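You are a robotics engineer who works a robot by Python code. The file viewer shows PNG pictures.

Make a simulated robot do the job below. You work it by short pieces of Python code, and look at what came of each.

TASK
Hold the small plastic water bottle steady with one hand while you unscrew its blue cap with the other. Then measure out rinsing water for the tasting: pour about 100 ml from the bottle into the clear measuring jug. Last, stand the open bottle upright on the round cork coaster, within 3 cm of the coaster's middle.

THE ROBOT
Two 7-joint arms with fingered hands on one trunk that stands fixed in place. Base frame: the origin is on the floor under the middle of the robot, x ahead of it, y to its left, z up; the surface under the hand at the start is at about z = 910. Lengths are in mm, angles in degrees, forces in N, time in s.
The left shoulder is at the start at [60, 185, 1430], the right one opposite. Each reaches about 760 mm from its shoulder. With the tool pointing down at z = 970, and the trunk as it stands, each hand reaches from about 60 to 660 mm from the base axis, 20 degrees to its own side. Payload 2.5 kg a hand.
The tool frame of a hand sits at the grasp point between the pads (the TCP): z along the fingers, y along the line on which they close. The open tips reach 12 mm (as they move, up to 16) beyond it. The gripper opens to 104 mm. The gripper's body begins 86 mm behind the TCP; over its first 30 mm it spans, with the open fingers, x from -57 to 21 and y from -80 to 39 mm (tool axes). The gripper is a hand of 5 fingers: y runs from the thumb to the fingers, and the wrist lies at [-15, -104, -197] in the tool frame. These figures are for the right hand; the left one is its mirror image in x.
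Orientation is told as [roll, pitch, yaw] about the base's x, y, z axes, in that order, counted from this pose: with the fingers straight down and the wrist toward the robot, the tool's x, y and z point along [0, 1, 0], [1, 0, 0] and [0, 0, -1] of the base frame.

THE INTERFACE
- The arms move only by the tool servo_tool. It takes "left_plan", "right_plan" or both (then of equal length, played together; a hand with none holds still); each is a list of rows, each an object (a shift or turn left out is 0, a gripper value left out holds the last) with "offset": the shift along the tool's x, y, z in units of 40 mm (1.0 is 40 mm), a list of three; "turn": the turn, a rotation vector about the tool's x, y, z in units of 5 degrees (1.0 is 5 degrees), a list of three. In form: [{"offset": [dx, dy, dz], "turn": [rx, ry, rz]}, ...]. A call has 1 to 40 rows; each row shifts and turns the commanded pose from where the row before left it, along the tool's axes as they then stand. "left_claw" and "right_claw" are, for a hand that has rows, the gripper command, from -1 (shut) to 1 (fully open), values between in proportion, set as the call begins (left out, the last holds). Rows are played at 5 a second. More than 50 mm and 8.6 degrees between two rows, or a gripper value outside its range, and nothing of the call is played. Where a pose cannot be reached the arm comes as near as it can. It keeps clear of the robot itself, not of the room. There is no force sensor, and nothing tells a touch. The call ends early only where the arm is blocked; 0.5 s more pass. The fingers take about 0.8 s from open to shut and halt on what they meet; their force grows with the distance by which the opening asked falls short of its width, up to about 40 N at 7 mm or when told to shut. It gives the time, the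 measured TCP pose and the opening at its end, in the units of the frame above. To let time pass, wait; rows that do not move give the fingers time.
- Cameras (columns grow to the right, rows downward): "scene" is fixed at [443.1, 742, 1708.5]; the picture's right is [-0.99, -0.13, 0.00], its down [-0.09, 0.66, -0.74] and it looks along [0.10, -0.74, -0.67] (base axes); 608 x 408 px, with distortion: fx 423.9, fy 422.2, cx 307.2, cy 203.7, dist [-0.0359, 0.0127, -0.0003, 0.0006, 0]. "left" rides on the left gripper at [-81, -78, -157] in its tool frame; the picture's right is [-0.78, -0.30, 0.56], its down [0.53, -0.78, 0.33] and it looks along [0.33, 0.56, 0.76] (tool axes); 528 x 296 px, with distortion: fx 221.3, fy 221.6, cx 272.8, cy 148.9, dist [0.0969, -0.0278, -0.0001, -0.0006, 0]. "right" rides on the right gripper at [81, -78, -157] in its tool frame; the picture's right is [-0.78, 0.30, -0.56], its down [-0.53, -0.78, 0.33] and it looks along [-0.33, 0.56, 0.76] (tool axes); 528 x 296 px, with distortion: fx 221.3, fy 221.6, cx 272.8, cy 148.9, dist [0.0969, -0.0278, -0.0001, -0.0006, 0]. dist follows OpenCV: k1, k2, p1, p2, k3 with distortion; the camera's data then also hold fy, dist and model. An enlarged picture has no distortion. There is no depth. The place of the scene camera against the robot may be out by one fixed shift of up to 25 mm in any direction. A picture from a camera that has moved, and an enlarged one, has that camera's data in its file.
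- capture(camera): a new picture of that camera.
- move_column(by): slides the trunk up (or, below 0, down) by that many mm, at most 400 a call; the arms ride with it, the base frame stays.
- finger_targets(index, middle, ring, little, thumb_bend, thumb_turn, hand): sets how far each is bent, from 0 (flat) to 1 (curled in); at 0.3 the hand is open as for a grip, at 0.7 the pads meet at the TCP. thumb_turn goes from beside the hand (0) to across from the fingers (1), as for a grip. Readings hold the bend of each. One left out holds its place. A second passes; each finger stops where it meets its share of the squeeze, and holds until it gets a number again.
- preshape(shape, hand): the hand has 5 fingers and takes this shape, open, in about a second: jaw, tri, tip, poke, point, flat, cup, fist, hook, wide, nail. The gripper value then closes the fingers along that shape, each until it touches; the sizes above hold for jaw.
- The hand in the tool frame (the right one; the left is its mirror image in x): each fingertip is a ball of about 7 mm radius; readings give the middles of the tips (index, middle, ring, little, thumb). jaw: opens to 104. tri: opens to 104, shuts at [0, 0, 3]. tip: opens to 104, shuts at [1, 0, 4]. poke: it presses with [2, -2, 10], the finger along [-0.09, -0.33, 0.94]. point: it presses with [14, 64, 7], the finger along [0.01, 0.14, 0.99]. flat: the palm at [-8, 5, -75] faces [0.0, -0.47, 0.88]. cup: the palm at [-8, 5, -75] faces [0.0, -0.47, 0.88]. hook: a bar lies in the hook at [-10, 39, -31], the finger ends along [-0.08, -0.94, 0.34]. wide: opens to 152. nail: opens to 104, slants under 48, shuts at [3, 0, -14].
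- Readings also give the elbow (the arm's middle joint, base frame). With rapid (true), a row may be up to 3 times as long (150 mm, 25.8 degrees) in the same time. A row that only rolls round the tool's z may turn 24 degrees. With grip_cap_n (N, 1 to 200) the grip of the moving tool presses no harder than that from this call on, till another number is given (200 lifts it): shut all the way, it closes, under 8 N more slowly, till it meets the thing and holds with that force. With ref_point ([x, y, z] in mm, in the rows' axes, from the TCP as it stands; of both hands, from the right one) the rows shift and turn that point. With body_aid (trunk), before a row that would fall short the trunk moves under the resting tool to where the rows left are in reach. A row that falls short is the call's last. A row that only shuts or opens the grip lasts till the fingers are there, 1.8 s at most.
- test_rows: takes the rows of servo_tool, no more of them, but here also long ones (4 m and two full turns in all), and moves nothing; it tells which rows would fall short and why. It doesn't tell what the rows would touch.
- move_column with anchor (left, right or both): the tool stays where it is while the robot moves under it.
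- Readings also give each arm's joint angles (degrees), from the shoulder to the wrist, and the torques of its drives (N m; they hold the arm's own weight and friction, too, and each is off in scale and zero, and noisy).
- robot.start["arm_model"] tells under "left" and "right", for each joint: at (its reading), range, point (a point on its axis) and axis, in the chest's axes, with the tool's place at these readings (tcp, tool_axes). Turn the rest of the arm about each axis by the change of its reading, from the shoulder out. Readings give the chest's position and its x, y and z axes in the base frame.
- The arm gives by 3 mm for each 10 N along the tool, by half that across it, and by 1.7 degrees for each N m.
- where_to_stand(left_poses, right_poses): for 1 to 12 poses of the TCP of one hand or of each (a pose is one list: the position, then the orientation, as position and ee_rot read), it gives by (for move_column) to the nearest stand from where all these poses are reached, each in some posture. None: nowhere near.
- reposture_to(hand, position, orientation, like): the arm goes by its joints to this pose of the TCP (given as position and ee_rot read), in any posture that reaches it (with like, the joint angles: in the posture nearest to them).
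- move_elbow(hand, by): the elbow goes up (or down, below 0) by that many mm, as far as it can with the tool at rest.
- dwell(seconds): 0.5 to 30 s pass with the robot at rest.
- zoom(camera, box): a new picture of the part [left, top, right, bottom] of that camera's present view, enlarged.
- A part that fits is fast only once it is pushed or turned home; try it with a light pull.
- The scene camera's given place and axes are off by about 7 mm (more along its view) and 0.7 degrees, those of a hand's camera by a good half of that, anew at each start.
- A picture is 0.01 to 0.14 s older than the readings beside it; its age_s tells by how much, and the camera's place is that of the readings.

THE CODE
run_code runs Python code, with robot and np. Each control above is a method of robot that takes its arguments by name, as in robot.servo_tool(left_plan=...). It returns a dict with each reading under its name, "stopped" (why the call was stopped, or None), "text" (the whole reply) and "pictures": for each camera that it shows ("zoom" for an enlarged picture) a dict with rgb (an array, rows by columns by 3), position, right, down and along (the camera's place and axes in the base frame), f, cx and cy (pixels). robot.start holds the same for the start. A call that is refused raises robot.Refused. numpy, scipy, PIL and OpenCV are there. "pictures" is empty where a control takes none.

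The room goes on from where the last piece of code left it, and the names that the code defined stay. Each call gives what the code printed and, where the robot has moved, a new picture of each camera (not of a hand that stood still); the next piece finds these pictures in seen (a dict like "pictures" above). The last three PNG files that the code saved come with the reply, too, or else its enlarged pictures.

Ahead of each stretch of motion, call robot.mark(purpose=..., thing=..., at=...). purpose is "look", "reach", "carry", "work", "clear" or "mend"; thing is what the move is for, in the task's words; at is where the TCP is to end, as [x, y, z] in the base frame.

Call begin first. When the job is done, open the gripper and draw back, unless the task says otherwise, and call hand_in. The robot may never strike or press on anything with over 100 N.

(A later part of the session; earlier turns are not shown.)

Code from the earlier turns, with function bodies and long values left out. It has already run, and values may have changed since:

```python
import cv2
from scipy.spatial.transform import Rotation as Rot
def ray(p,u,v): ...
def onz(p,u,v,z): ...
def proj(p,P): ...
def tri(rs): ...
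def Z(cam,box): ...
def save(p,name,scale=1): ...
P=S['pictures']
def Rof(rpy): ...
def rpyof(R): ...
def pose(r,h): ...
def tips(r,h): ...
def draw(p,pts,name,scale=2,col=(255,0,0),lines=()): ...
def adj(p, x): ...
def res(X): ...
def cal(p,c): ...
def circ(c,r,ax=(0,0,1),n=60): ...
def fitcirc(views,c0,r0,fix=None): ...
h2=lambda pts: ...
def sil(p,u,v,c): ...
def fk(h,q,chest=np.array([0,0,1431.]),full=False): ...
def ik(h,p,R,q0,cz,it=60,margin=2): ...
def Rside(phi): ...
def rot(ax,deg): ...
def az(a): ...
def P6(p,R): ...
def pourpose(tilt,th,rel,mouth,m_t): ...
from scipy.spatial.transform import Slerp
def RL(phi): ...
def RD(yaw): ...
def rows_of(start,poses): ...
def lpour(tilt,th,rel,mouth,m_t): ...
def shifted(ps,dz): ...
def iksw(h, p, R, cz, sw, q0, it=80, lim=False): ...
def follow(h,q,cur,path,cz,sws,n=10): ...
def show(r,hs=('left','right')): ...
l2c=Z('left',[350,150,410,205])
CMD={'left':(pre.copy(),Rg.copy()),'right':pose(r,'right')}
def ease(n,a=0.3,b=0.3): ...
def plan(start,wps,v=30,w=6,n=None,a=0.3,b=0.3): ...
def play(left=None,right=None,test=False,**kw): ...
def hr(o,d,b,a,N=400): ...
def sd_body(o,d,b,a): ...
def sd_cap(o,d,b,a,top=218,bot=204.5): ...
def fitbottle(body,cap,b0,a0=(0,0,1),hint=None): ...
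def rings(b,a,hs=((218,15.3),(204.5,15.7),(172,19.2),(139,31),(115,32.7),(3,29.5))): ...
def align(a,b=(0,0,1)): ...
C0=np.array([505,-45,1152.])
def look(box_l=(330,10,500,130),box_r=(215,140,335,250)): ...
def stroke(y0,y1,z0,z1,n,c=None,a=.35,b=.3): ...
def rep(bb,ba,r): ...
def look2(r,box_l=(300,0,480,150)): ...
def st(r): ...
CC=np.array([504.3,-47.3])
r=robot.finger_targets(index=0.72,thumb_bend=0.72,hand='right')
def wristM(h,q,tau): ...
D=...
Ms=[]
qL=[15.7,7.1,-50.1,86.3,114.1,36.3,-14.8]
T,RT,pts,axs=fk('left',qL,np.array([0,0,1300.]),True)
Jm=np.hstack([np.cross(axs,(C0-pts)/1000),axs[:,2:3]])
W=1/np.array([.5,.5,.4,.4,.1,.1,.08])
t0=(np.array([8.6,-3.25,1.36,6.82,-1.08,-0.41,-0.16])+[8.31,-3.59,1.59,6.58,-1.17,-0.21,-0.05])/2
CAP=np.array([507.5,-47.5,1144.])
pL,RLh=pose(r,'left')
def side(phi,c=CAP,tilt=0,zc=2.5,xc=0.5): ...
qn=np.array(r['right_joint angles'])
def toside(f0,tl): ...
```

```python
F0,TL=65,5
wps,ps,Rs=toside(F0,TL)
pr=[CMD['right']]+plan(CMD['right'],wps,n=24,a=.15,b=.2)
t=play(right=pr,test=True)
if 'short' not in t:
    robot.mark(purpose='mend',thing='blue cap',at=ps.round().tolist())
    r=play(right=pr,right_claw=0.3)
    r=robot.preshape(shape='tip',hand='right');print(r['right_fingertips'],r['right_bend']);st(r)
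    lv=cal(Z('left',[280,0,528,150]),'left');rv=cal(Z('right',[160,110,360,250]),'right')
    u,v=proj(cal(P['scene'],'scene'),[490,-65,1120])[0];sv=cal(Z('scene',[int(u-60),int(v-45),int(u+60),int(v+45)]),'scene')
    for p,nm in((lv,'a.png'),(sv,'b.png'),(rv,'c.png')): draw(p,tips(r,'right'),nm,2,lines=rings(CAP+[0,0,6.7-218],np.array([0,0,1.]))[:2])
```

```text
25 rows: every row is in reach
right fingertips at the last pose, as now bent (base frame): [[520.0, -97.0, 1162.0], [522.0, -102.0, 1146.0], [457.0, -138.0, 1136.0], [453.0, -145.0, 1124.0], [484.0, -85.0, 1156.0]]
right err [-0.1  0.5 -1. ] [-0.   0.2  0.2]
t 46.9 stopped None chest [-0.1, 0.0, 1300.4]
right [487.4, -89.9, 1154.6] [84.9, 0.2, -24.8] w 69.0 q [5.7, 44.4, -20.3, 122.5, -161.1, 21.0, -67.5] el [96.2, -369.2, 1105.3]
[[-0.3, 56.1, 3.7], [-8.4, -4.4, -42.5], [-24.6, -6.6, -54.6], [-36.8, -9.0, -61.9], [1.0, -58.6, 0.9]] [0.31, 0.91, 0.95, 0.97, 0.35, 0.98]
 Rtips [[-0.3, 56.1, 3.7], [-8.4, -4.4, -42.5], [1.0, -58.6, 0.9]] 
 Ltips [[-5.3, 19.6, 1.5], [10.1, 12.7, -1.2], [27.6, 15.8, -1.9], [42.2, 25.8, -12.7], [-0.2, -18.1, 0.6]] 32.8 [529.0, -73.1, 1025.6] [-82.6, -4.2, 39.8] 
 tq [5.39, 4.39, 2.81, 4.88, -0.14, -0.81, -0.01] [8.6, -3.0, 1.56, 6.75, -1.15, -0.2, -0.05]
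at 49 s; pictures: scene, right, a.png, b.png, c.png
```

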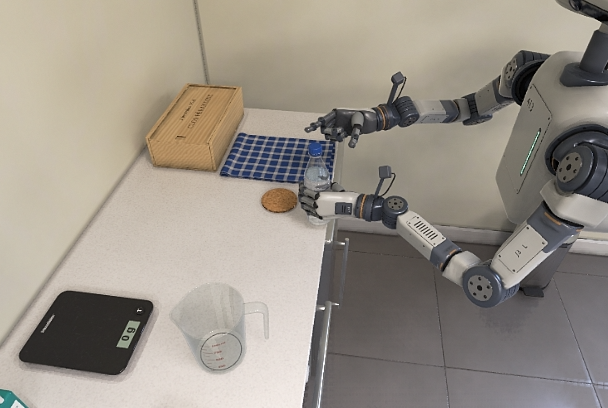

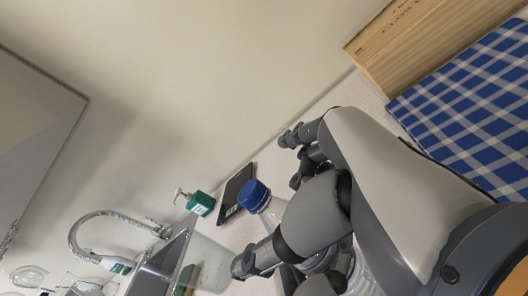

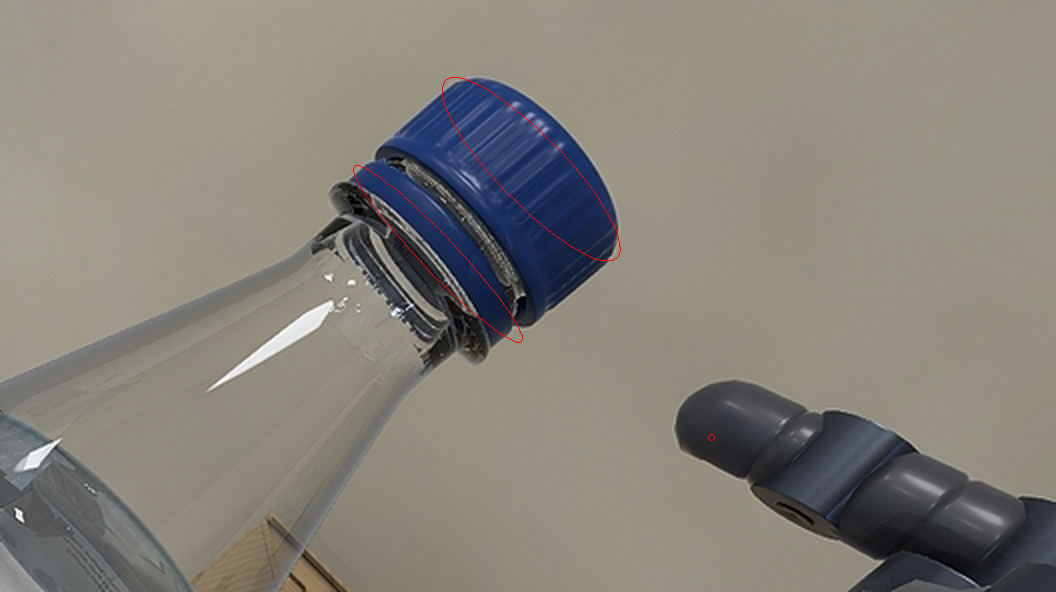

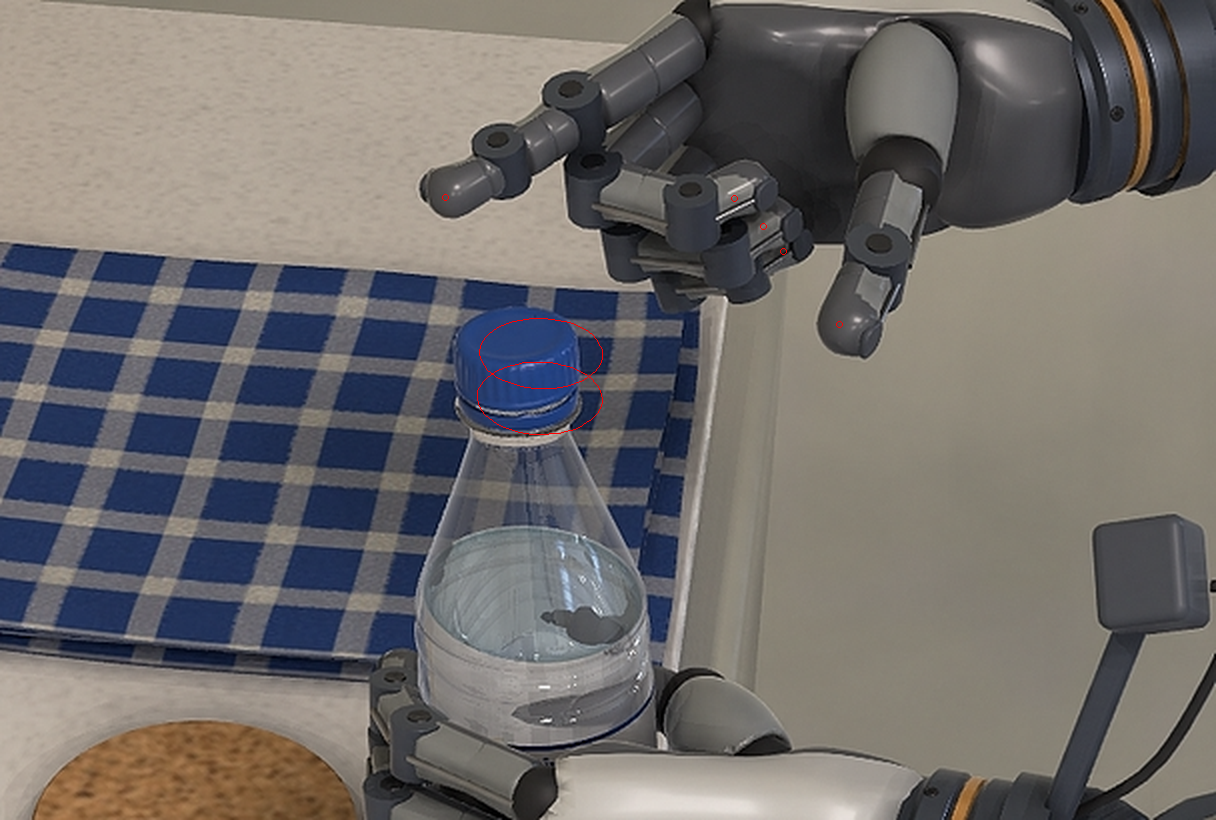

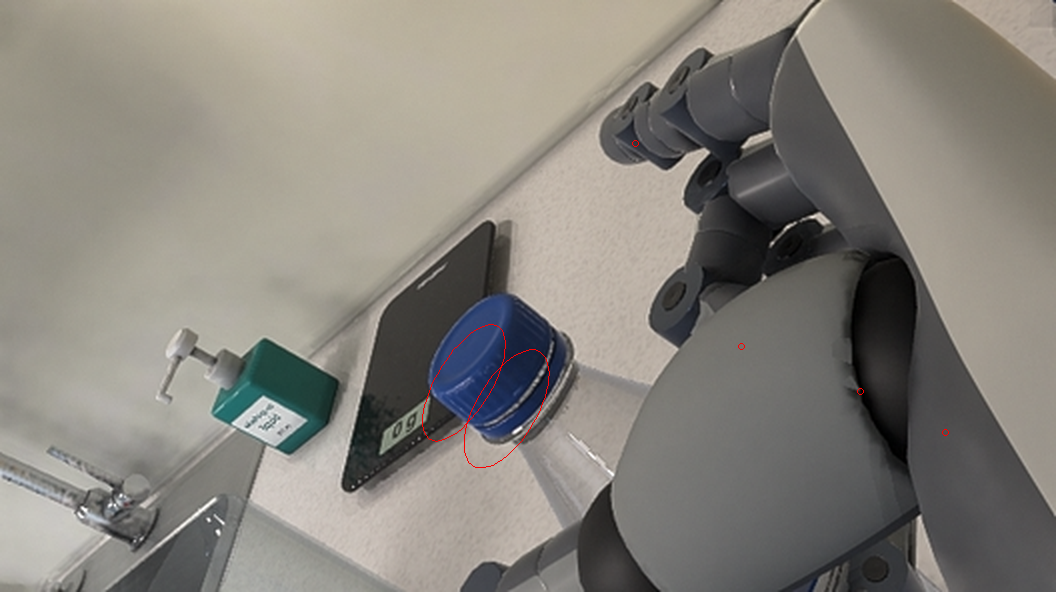

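```python
pR,RR=pose(r,'right')
print('cap top',tri([ray(sv,*h2([(517,338)])[0]),ray(rv,*h2([(467,348)])[0])]))
k,e=tri([ray(sv,*h2([(690,190)])[0]),ray(rv,*h2([(675,293)])[0])]);print('DIP in tool',(RR.T@(k-pR)).round(1),e)
k,e=tri([ray(sv,*h2([(592,160)])[0]),ray(rv,*h2([(710,175)])[0])]);print('PIP in tool',(RR.T@(k-pR)).round(1),e)
body=[(lv,h2([(300,255),(150,320),(20,375),(400,400),(340,500),(290,580)])),
 (sv,h2([(468,440),(443,505),(416,600),(418,670),(572,440),(605,510),(645,590),(654,680)])),(rv,h2([(620,378),(540,490)]))]
cap=[(lv,h2([(415,115),(480,77),(560,125),(619,230),(575,285)])),(sv,h2([(455,355),(580,355),(517,307),(475,317),(560,317)])),(rv,h2([(430,385),(460,320),(503,293),(530,308),(452,415)]))]
bb,ba=fitbottle(body,cap,[503,-45,932]);rep(bb,ba,r)
for p,nm in((lv,'a.png'),(sv,'b.png'),(rv,'c.png')): draw(p,[],nm,2,lines=rings(bb,ba)[:3])
```

```text
cap top (array([ 514.21453822,  -50.55667815, 1152.85743616]), [0.4, 0.4])
DIP in tool [ -0.4   3.6 -31.4] [1.0, 1.0]
PIP in tool [ -1.1  32.3 -30.4] [0.3, 0.3]
res [-0.4 -0.3 -0.6 -1.9 -1.3 -1.5 -1.2 -0.5 -1.4 -1.9 -0.5 -1.4 -0.2 -0.4
  1.2 -1.   0.8  0.9  0.8  0.4 -1.3 -1.7  1.2  0.4 -0.1  0.4 -0.9  0.6
  0.9  0.9 -0.6]
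base [496.3 -36.  935.8] axis [ 0.088 -0.066  0.994] tilt 6.3 top [ 515.6  -50.5 1152.4]
in tool: base [ 95.1  -7.9 -37.5] axis [-0.995  0.098 -0.021] h88 [  7.5   0.7 -39.3]
at 49 s; pictures: a.png, b.png, c.png
```

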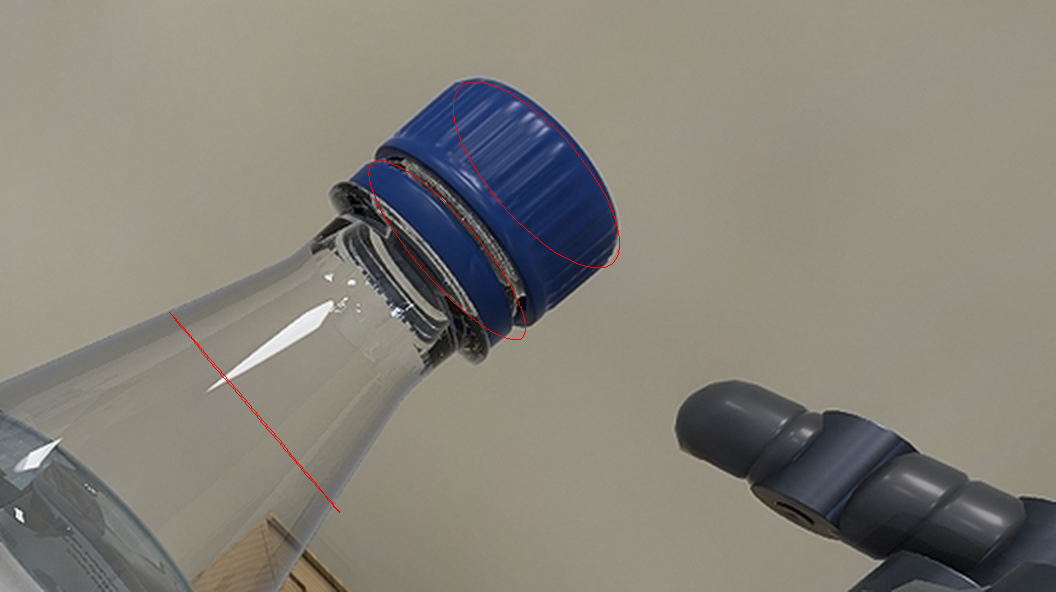

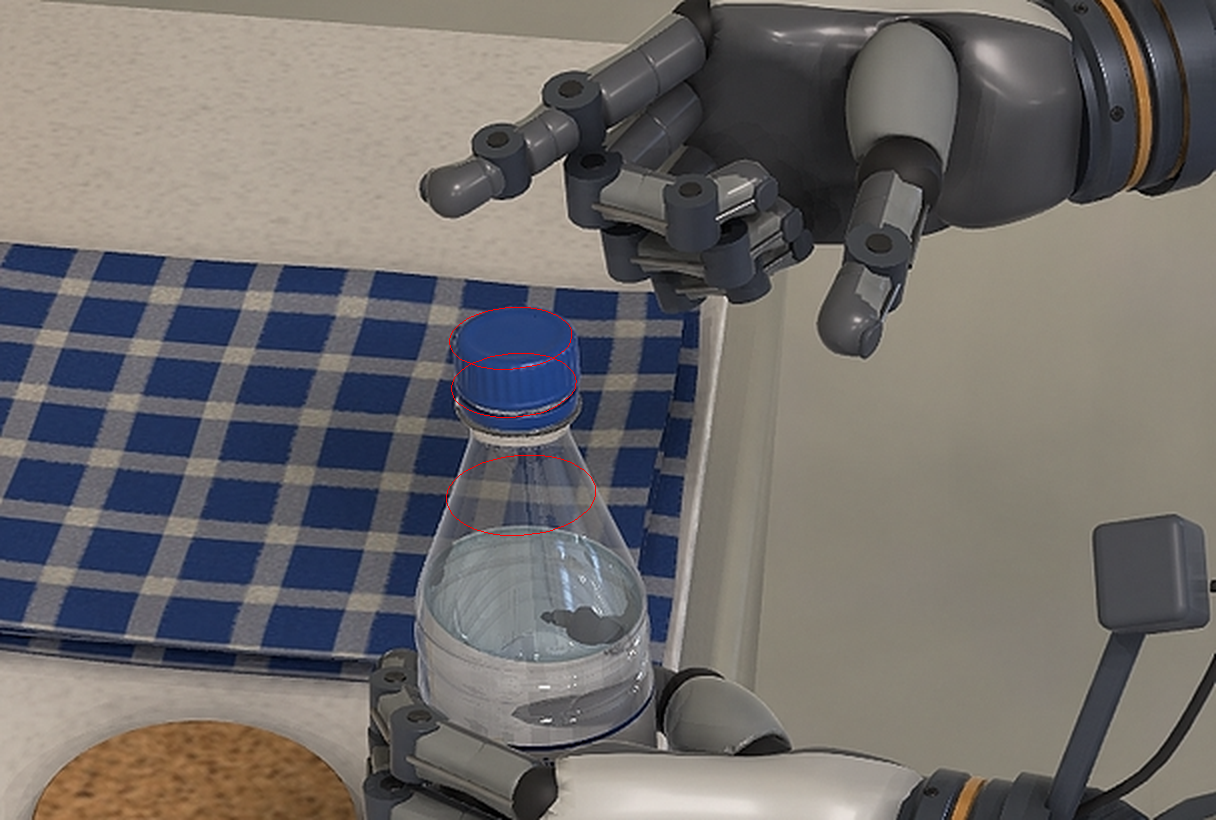

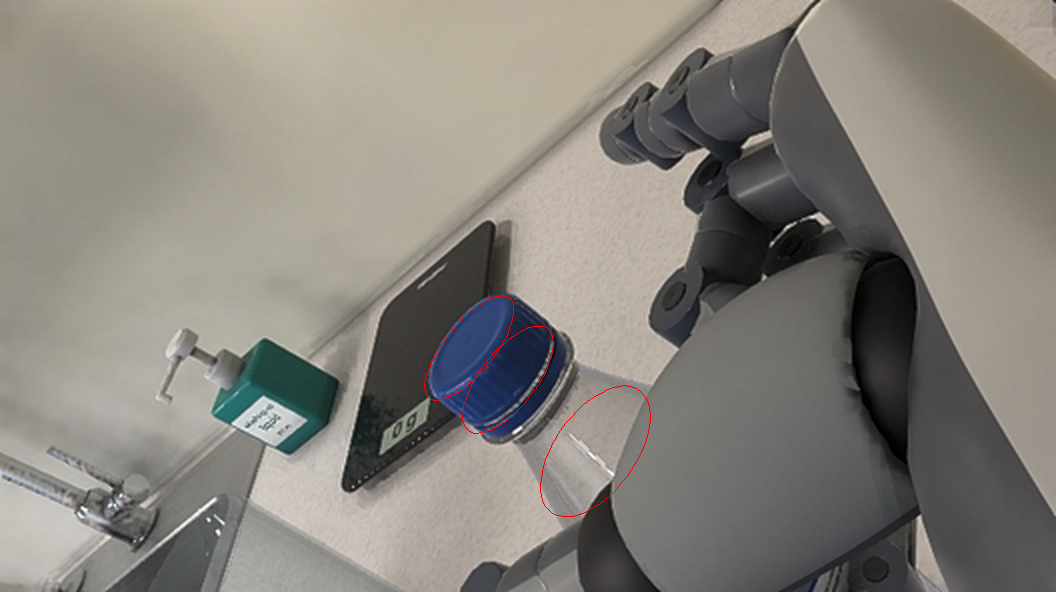

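```python
top=np.array([514.6,-50.7,1152.5]);C0=np.array([507.5,-47.5,1151.])
A=align(ba)
pL2=C0+A@(CMD['left'][0]-top);RL2=A@CMD['left'][1]
pl=plan(CMD['left'],[(pL2,RL2)],n=4,a=.4,b=.4)
ps,Rs=side(F0,C0-[0,0,6.3],TL,zc=2.5,xc=0.3)
pr=plan(CMD['right'],[(ps-15*Rs[:,2]+[0,0,1],Rs),(ps,Rs)],n=6,a=.4,b=.5)
t=play(left=pl,right=pr,test=True)
def look3(r):
    lv=cal(Z('left',[310,0,490,130]),'left');rv=cal(Z('right',[220,130,330,240]),'right')
    u,v=proj(cal(P['scene'],'scene'),[507,-47,1140])[0];sv=cal(Z('scene',[int(u-36),int(v-26),int(u+36),int(v+24)]),'scene')
    for p,nm in((lv,'a.png'),(sv,'b.png'),(rv,'c.png')): draw(p,tips(r,'right')[[0,4]],nm,2,lines=rings(C0-[0,0,218],np.array([0,0,1.]))[:1])
    return lv,sv,rv
if 'short' not in t:
    r=play(left=pl,right=pr,right_claw=0.0);st(r)
    lv,sv,rv=look3(r)
```

```text
6 rows: every row is in reach
left fingertips at the last pose, as now bent (base frame): [[548.0, -67.0, 1035.0], [542.0, -68.0, 1018.0], [543.0, -64.0, 1002.0], [545.0, -49.0, 988.0], [518.0, -90.0, 1026.0]]
right fingertips at the last pose, as now bent (base frame): [[558.0, -70.0, 1144.0], [483.0, -91.0, 1140.0], [476.0, -98.0, 1125.0], [471.0, -105.0, 1113.0], [453.0, -23.0, 1145.0]]
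left err [-0.2  0.5 -0.8] [ 0.1 -0.1 -0. ]
right err [-0.2  0.9  0.9] [-0.1  0.3  0.1]
t 53.0 stopped None chest [-0.0, 0.1, 1300.0]
left [531.5, -77.9, 1026.9] [-88.7, -6.0, 40.4] w 32.8 q [16.8, 5.5, -51.6, 79.0, 96.2, 36.6, 5.4] el [151.4, 195.5, 1044.7]
right [506.2, -48.9, 1145.5] [84.8, 0.2, -24.9] w 52.2 q [8.5, 28.6, -20.5, 118.0, -157.3, 27.2, -84.1] el [114.5, -309.7, 1064.6]
 Rtips [[0.6, 33.4, 4.1], [-8.7, -3.2, -46.9], [0.6, -33.9, 3.0]] 
 Ltips [[-5.3, 19.6, 1.5], [10.9, 12.8, -0.8], [27.1, 15.8, -3.0], [42.8, 26.2, -12.4], [-0.2, -18.1, 0.6]] 32.8 [531.5, -77.9, 1026.9] [-88.7, -6.0, 40.4] 
 tq [5.62, 2.01, 2.09, 5.85, -0.05, -0.95, 0.02] [9.22, -3.35, 1.24, 6.35, -1.23, 0.46, -0.01]
at 53 s; pictures: scene, right, left, a.png, b.png, c.png
```

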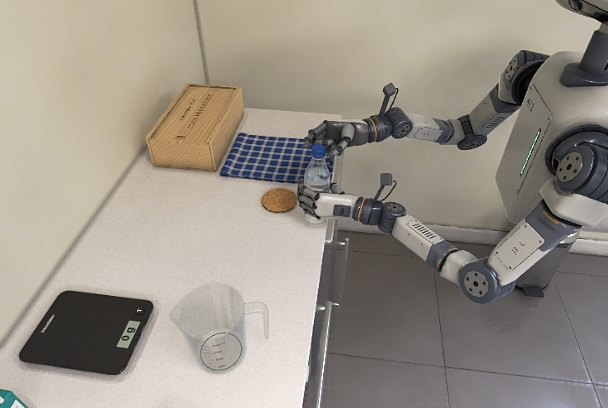

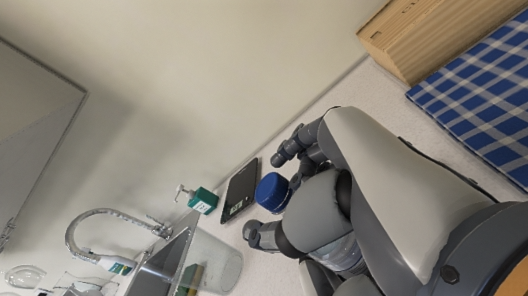

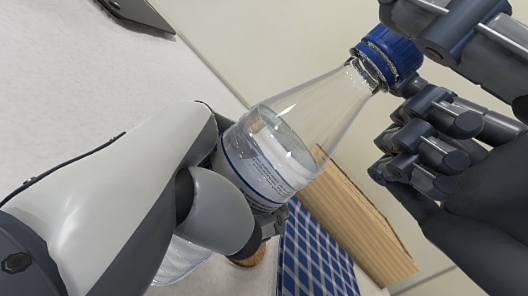

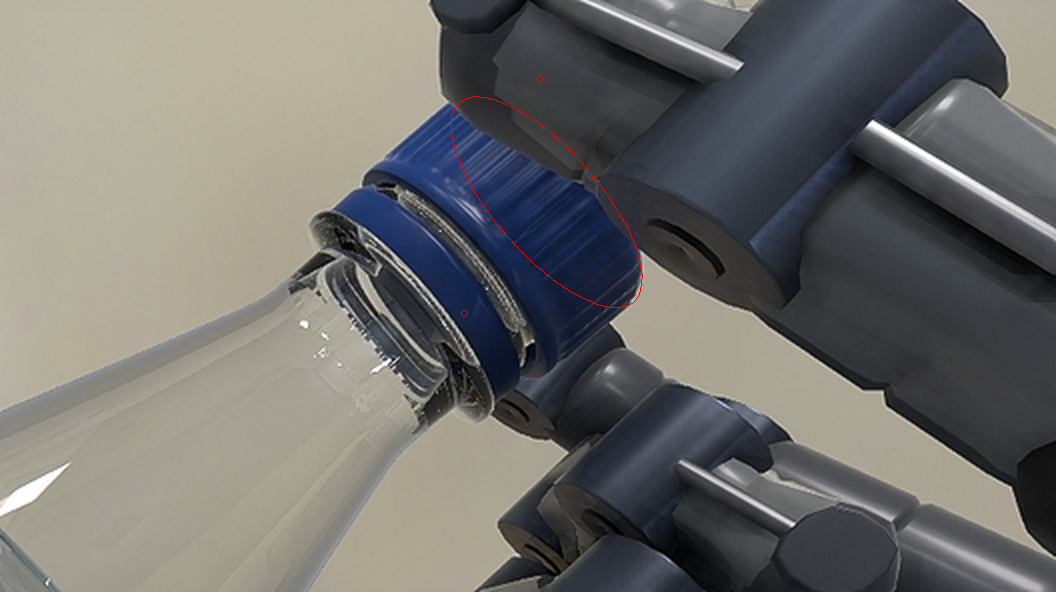

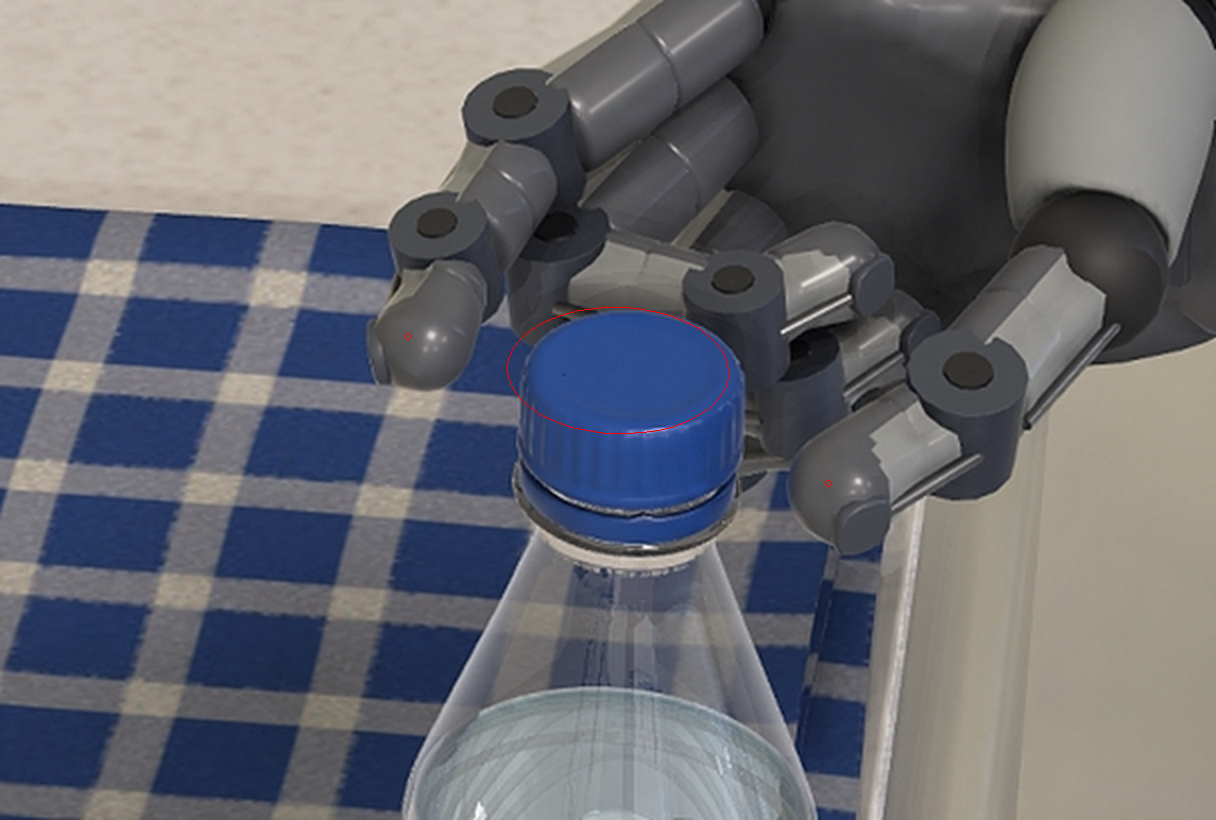

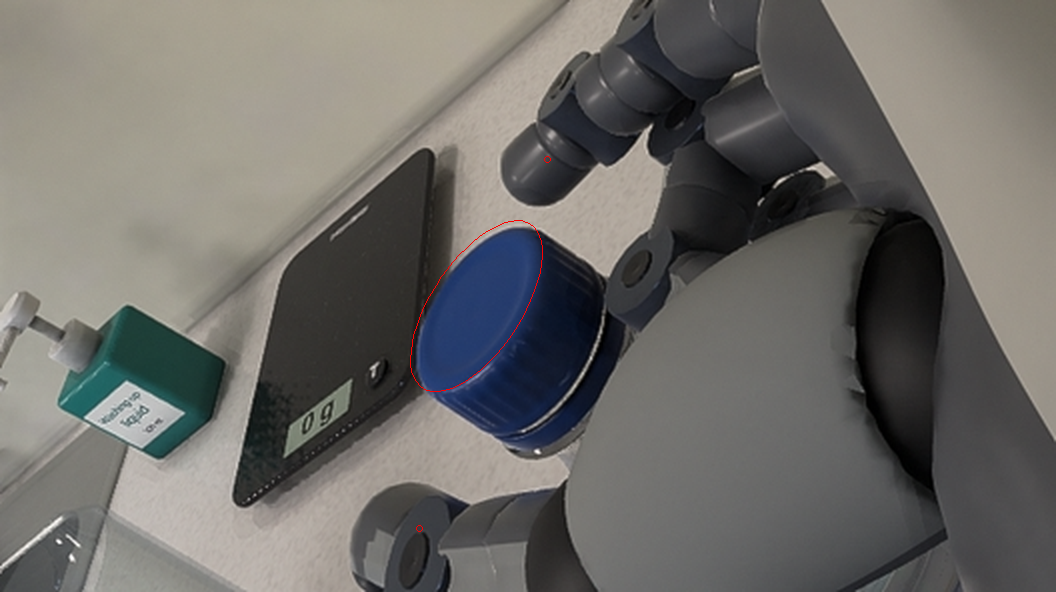

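```python
pR,RR=pose(r,'right')
def t2(a,b,c=None):
    rs=[ray(sv,*h2([a])[0]),ray(rv,*h2([b])[0])]+([ray(lv,*h2([c])[0])] if c else [])
    k,e=tri(rs);return k.round(1),(RR.T@(k-pR)).round(1),e
print('index',t2((425,339),(541,166)));print('thumb',t2((840,487),(407,540)));print('cap top',t2((632,372),(478,308)))
```

```text
index (array([ 536. ,  -58.4, 1146.3]), array([ 1.3, 31. ,  3.9]), [0.3, 0.3])
thumb (array([ 475.1,  -30.2, 1146.8]), array([  1.5, -36.1,   3.7]), [0.1, 0.1])
cap top (array([ 505.8,  -48.1, 1150.7]), array([ 5.2, -0.7,  0.1]), [0.3, 0.3])
at 53 s; pictures: none, as the robot has not moved
```

```python
p0,Ra=CMD['right'];p1=p0+Ra@np.array([-2.5,1.0,-2.2])
robot.mark(purpose='work',thing='blue cap',at=p1.round().tolist())
r=play(right=[(p1,Ra)])
r=play(right=[(p1,Ra)],right_claw=-1,grip_cap_n=200);st(r)
CS=p1+Ra@np.array([0,0,3.]);RS0=Ra.copy();PS0=p1.copy()
def sturn(a0,a1,n,a=.35,b=.35,rise=0):
    out=[]
    for s in ease(n,a,b):
        Q=rot([0,0,1],a0+(a1-a0)*s);out.append((CS+Q@(PS0-CS)+[0,0,rise*s],Q@RS0))
    return out
TL0=np.array(r['left_joint torques']);TR0=(r['right_joint angles'],r['right_joint torques'])
def wrench(r):
    T,RT,pts,axs=fk('left',r['left_joint angles'],np.array(r['chest position']),True)
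    Jm=np.hstack([np.cross(axs,(C0-pts)/1000),axs[:,2:3]]);W=1/np.array([.5,.5,.4,.4,.1,.1,.08])
    x=np.linalg.lstsq(Jm*W[:,None],(np.array(r['left_joint torques'])-TL0)*W,rcond=None)[0];print('on bottle F,Tz',(-x).round(2))
    M0=wristM('right',*TR0);M1=wristM('right',r['right_joint angles'],r['right_joint torques'])
    print('right dM tool',(M1[1].T@M1[0]-M0[1].T@M0[0]).round(2))
lvA,svA,rvA=look3(r)
if 15<r['right_width']<35:
    r=play(right=sturn(0,15,6));st(r);wrench(r)
    lv,sv,rv=look3(r)
    save(np.vstack([np.hstack([lvA['rgb'],lv['rgb']]),np.hstack([rvA['rgb'],rv['rgb']])]),'a.png',1.3)
    save(np.hstack([svA['rgb'],sv['rgb']]),'b.png',1.2)
```

```text
right err [1.4 0.9 1.1] [-0.1  0.2  0.1]
t 53.5 stopped None chest [-0.1, 0.1, 1300.4]
right [507.7, -51.5, 1143.4] [84.8, 0.1, -24.9] w 52.2 q [7.8, 27.9, -19.5, 117.3, -155.1, 26.7, -87.0] el [112.5, -303.9, 1062.0]
right err [-0.3  0.6  0.2] [-0.1  0.2  0. ]
t 55.2 stopped None chest [-0.0, 0.1, 1300.4]
right [506.0, -51.8, 1142.5] [84.8, 0.1, -25.0] w 25.2 q [7.6, 27.7, -19.4, 117.6, -155.4, 26.7, -86.9] el [111.0, -307.4, 1063.3]
 Rtips [[0.2, 22.0, 3.4], [-9.4, -2.5, -53.2], [0.4, -17.3, 1.1]] 
 Ltips [[-5.3, 19.6, 1.5], [10.9, 12.8, -0.8], [26.5, 15.1, -2.8], [42.8, 26.2, -12.4], [-0.2, -18.1, 0.6]] 32.8 [531.0, -78.6, 1026.3] [-88.5, -6.0, 40.5] 
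 tq [5.68, 1.49, 2.66, 5.37, -0.15, -0.84, 0.05] [8.24, -3.61, 1.8, 7.04, -1.09, 0.35, 0.04]
right err [ 1.4 -0.3  0.7] [-0.  -0.2 -0.5]
t 56.8 stopped None chest [0.1, 0.0, 1300.1]
right [508.5, -52.9, 1143.0] [85.0, -0.2, -10.5] w 26.2 q [32.7, 52.5, -50.0, 106.4, -117.0, 3.1, -98.7] el [167.7, -390.7, 1157.8]
 Rtips [[-0.3, 20.9, 2.2], [-9.7, -2.0, -58.4], [2.0, -17.2, 1.8]] 
 Ltips [[-5.3, 19.6, 1.5], [11.0, 12.8, -0.2], [27.7, 15.1, -3.2], [43.1, 24.8, -12.1], [0.9, -17.6, 0.3]] 32.7 [530.4, -78.3, 1026.8] [-88.4, -5.9, 40.6] 
 tq [6.9, 4.71, 4.6, 3.39, 0.05, -0.84, 0.02] [8.4, -3.55, 1.76, 6.87, -1.05, 0.37, 0.12]
on bottle F,Tz [-0.02 -0.46  0.03  0.08]
right dM tool [ 0.81  0.02 -0.06]
at 57 s; pictures: scene, right, c.png, a.png, b.png
```

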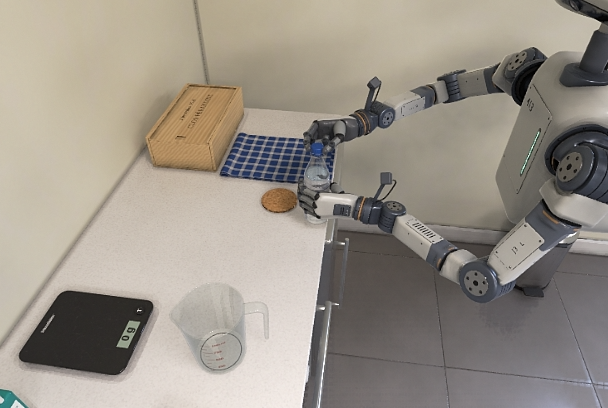

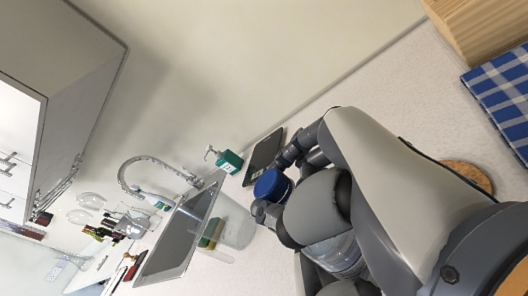

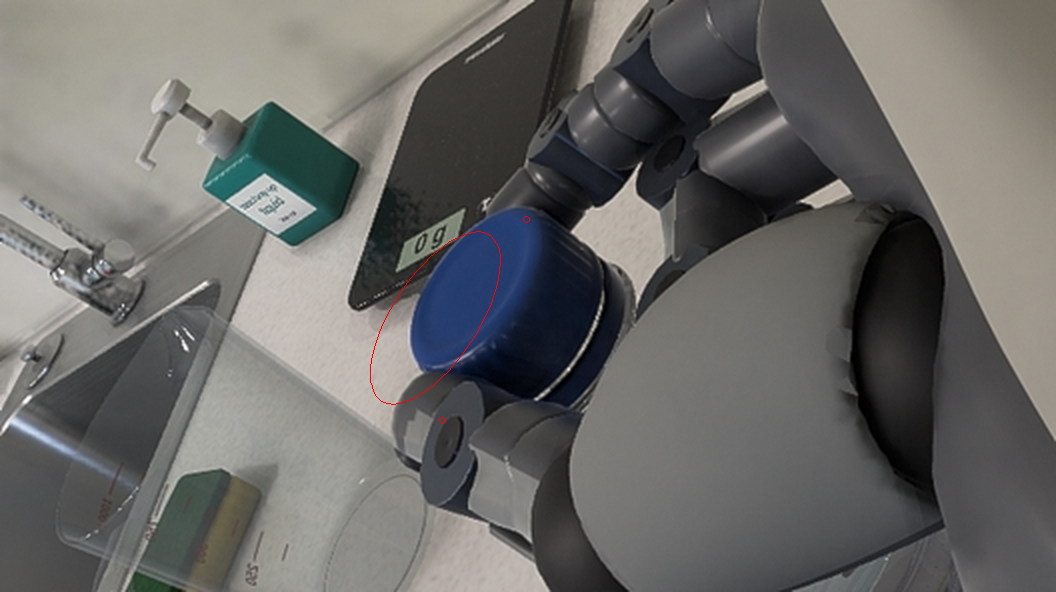

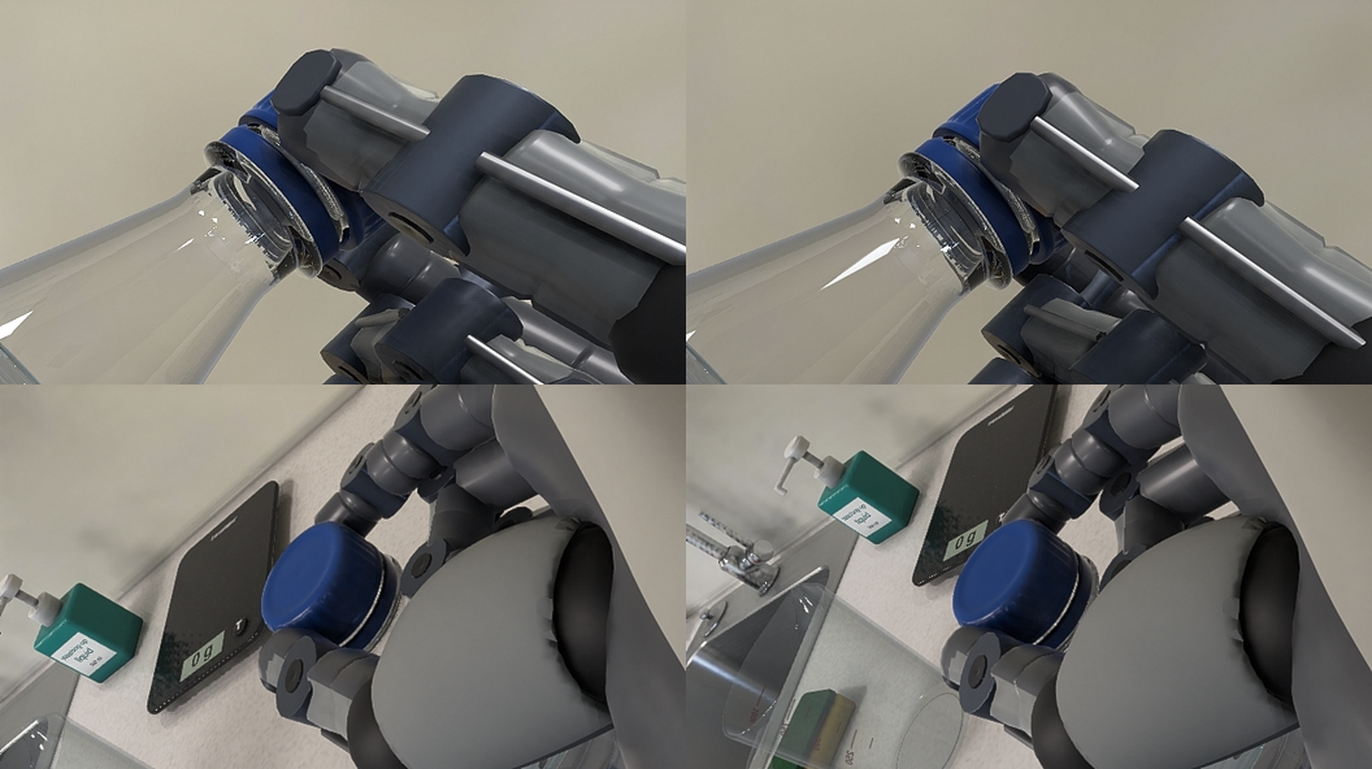

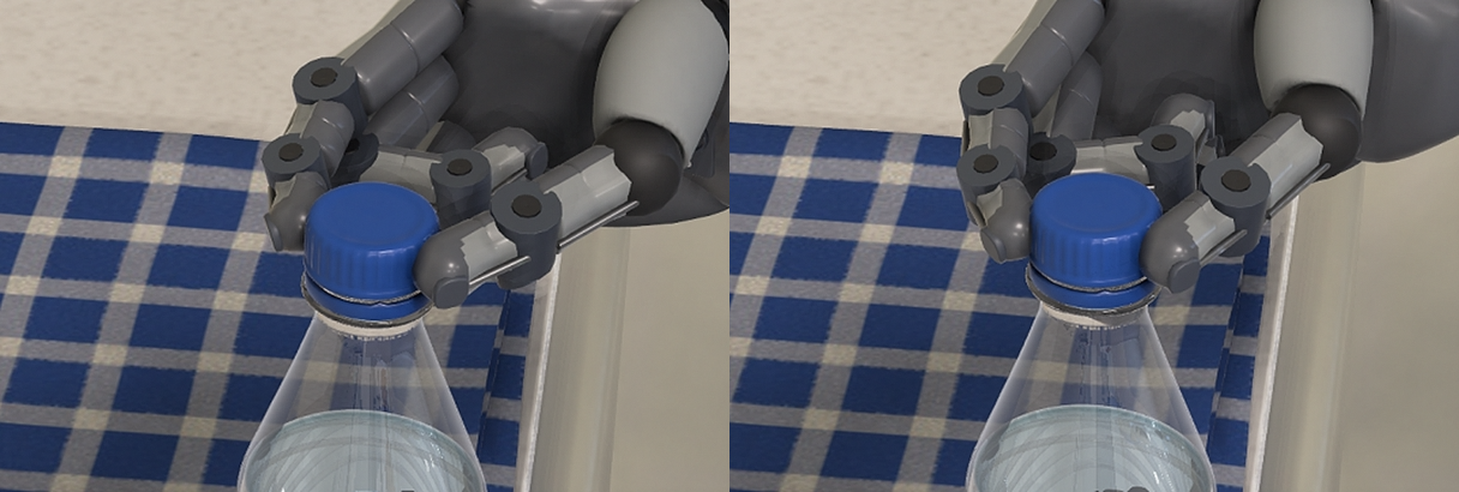

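```python
def enh(p,box,s=5):
    a=p['rgb'][box[1]:box[3],box[0]:box[2]].astype(float);g=a.sum(2);g=g-cv2.GaussianBlur(g,(0,0),5)
    g=np.clip(128+g*7,0,255).astype(np.uint8);return cv2.resize(g,None,fx=s,fy=s,interpolation=cv2.INTER_CUBIC)
save(np.hstack([enh(rvA,(195,95,325,215)),enh(rv,(195,95,325,215))]),'a.png')
save(np.hstack([enh(svA,(240,140,385,270),4),enh(sv,(240,140,385,270),4)]),'b.png')
```

```text
at 57 s; pictures: a.png, b.png
```

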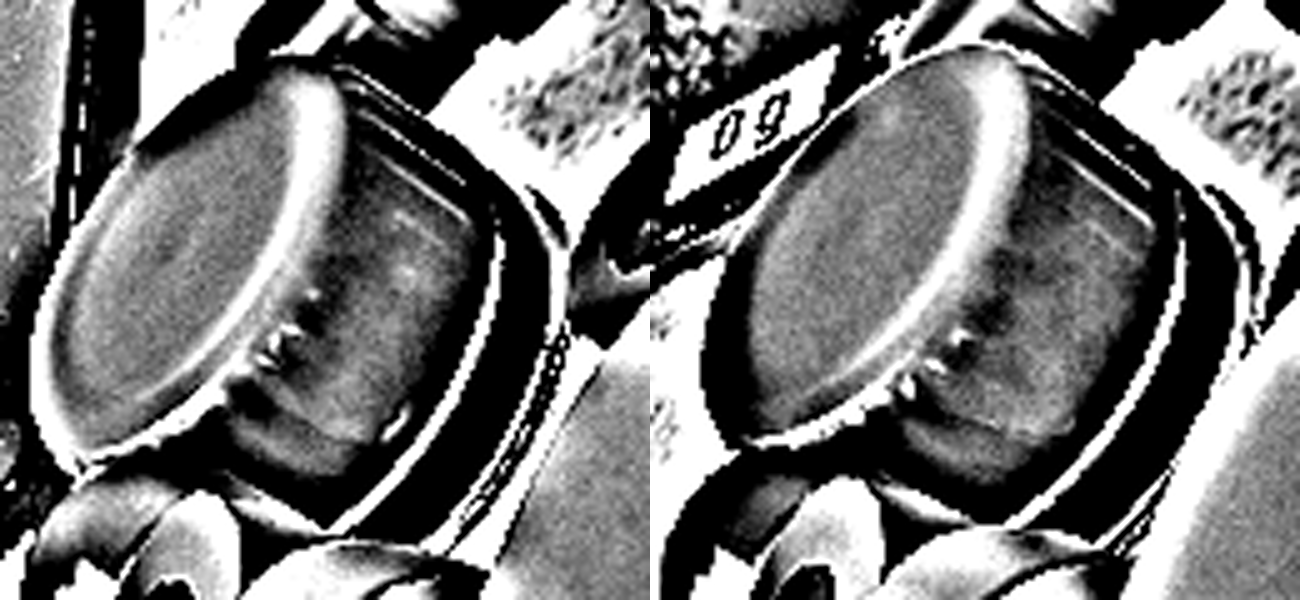

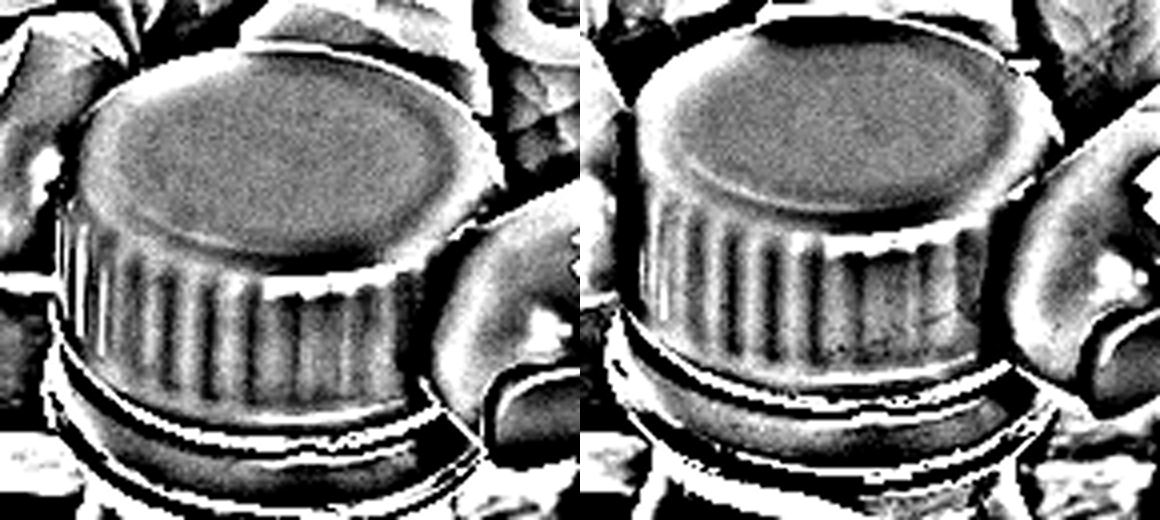

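```python
pr=sturn(15,39,7)
t=play(right=pr+sturn(39,60,6),test=True)
lvA,svA,rvA=lv,sv,rv
r=play(right=pr);st(r);wrench(r)
lv,sv,rv=look3(r)
save(np.vstack([np.hstack([lvA['rgb'],lv['rgb']]),np.hstack([rvA['rgb'],rv['rgb']])]),'a.png',1.3)
save(np.hstack([svA['rgb'],sv['rgb']]),'b.png',1.2)
save(np.hstack([enh(svA,(240,140,385,280),4),enh(sv,(240,140,385,280),4)]),'c.png')
```

```text
13 rows: every row is in reach
right fingertips at the last pose, as now bent (base frame): [[525.0, -38.0, 1142.0], [542.0, -102.0, 1139.0], [545.0, -110.0, 1123.0], [547.0, -115.0, 1112.0], [495.0, -59.0, 1144.0]]
right err [0.6 1.6 1. ] [-0.   0.2 -0.3]
t 58.6 stopped None chest [0.2, 0.2, 1299.1]
right [508.9, -51.0, 1143.3] [85.0, 0.2, 13.7] w 19.4 q [86.1, 47.6, -117.8, 80.6, -144.3, -41.5, -46.7] el [255.7, -376.2, 1278.8]
 Rtips [[2.5, 10.1, 1.2], [-9.6, -1.9, -61.9], [2.0, -10.0, 0.1]] 
 Ltips [[-7.4, 19.5, 1.6], [10.8, 12.4, 0.1], [28.2, 19.6, 0.4], [42.1, 24.5, -12.7], [1.6, -17.3, -0.1]] 31.7 [530.3, -80.7, 1026.0] [-87.7, -6.5, 40.4] 
 tq [8.71, 3.64, 3.92, -1.67, 0.73, -0.4, -0.03] [8.09, -2.92, 2.41, 6.78, -0.87, 0.89, 0.64]
on bottle F,Tz [ 2.32 -4.58  0.28  0.28]
right dM tool [-0.16  0.12 -0.19]
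at 59 s; pictures: scene, right, a.png, b.png, c.png
```

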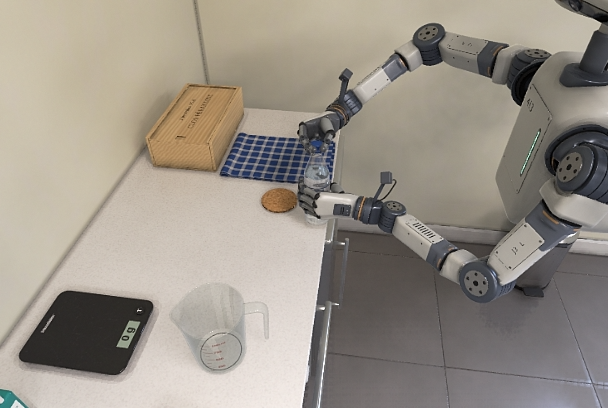

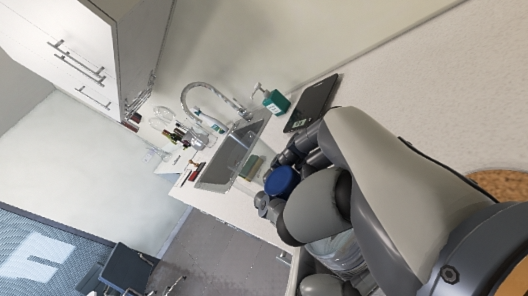

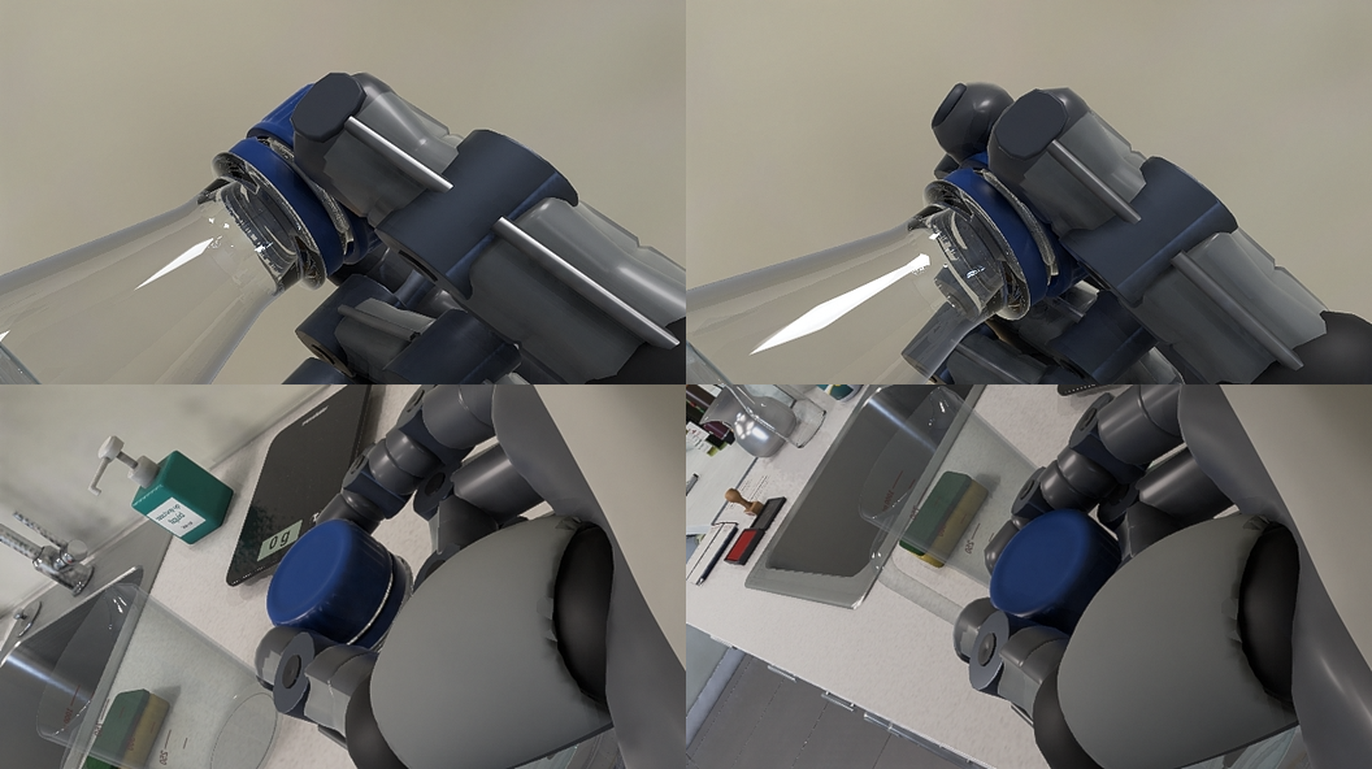

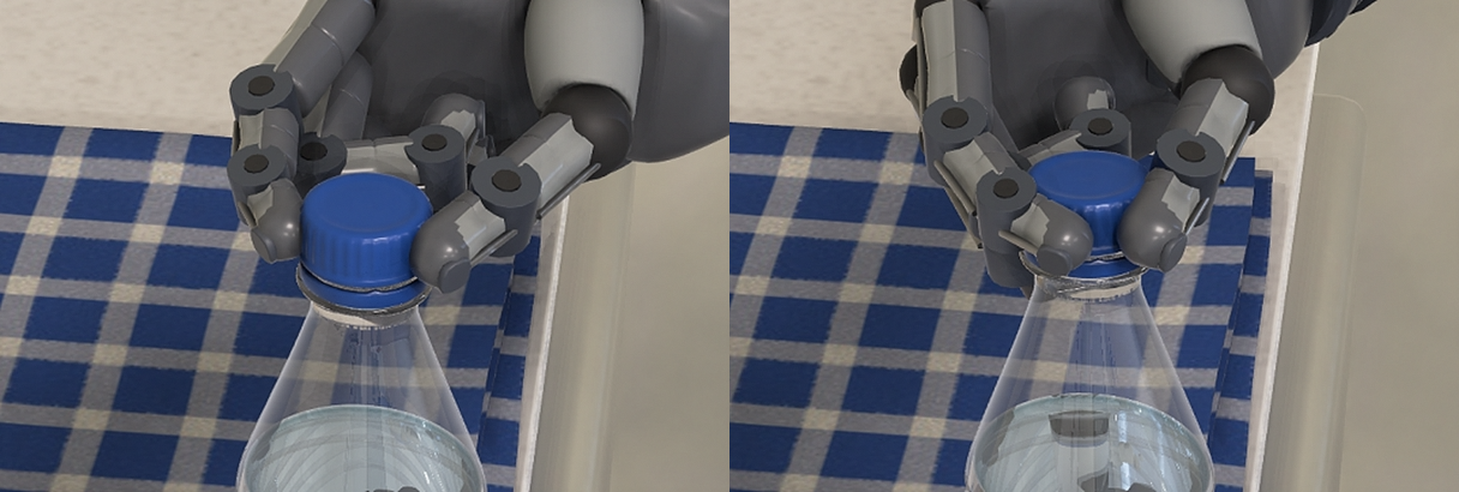

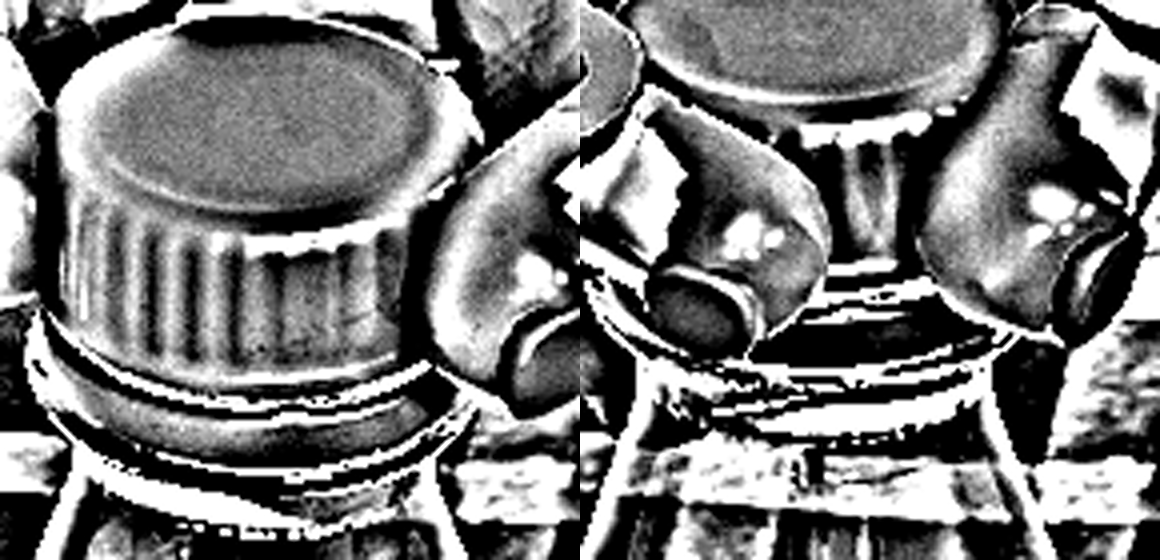

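```python
import glob,os
print(sorted(os.listdir('.'))[:200])
lz=cal(Z('left',[345,35,433,110]),'left');save(lz,'a.png',2)
u,v=proj(cal(P['scene'],'scene'),[509,-58,1140])[0];sz=cal(Z('scene',[int(u-20),int(v-14),int(u+20),int(v+14)]),'scene');save(sz,'b.png',2)
save(l2c,'c.png',2)
```

```text
['.link', '.mark', '.new', '.shown', 'a.png', 'b.png', 'c.png', 'now.json', 'pics', 'printed.txt']
at 59 s; pictures: a.png, b.png, c.png
```

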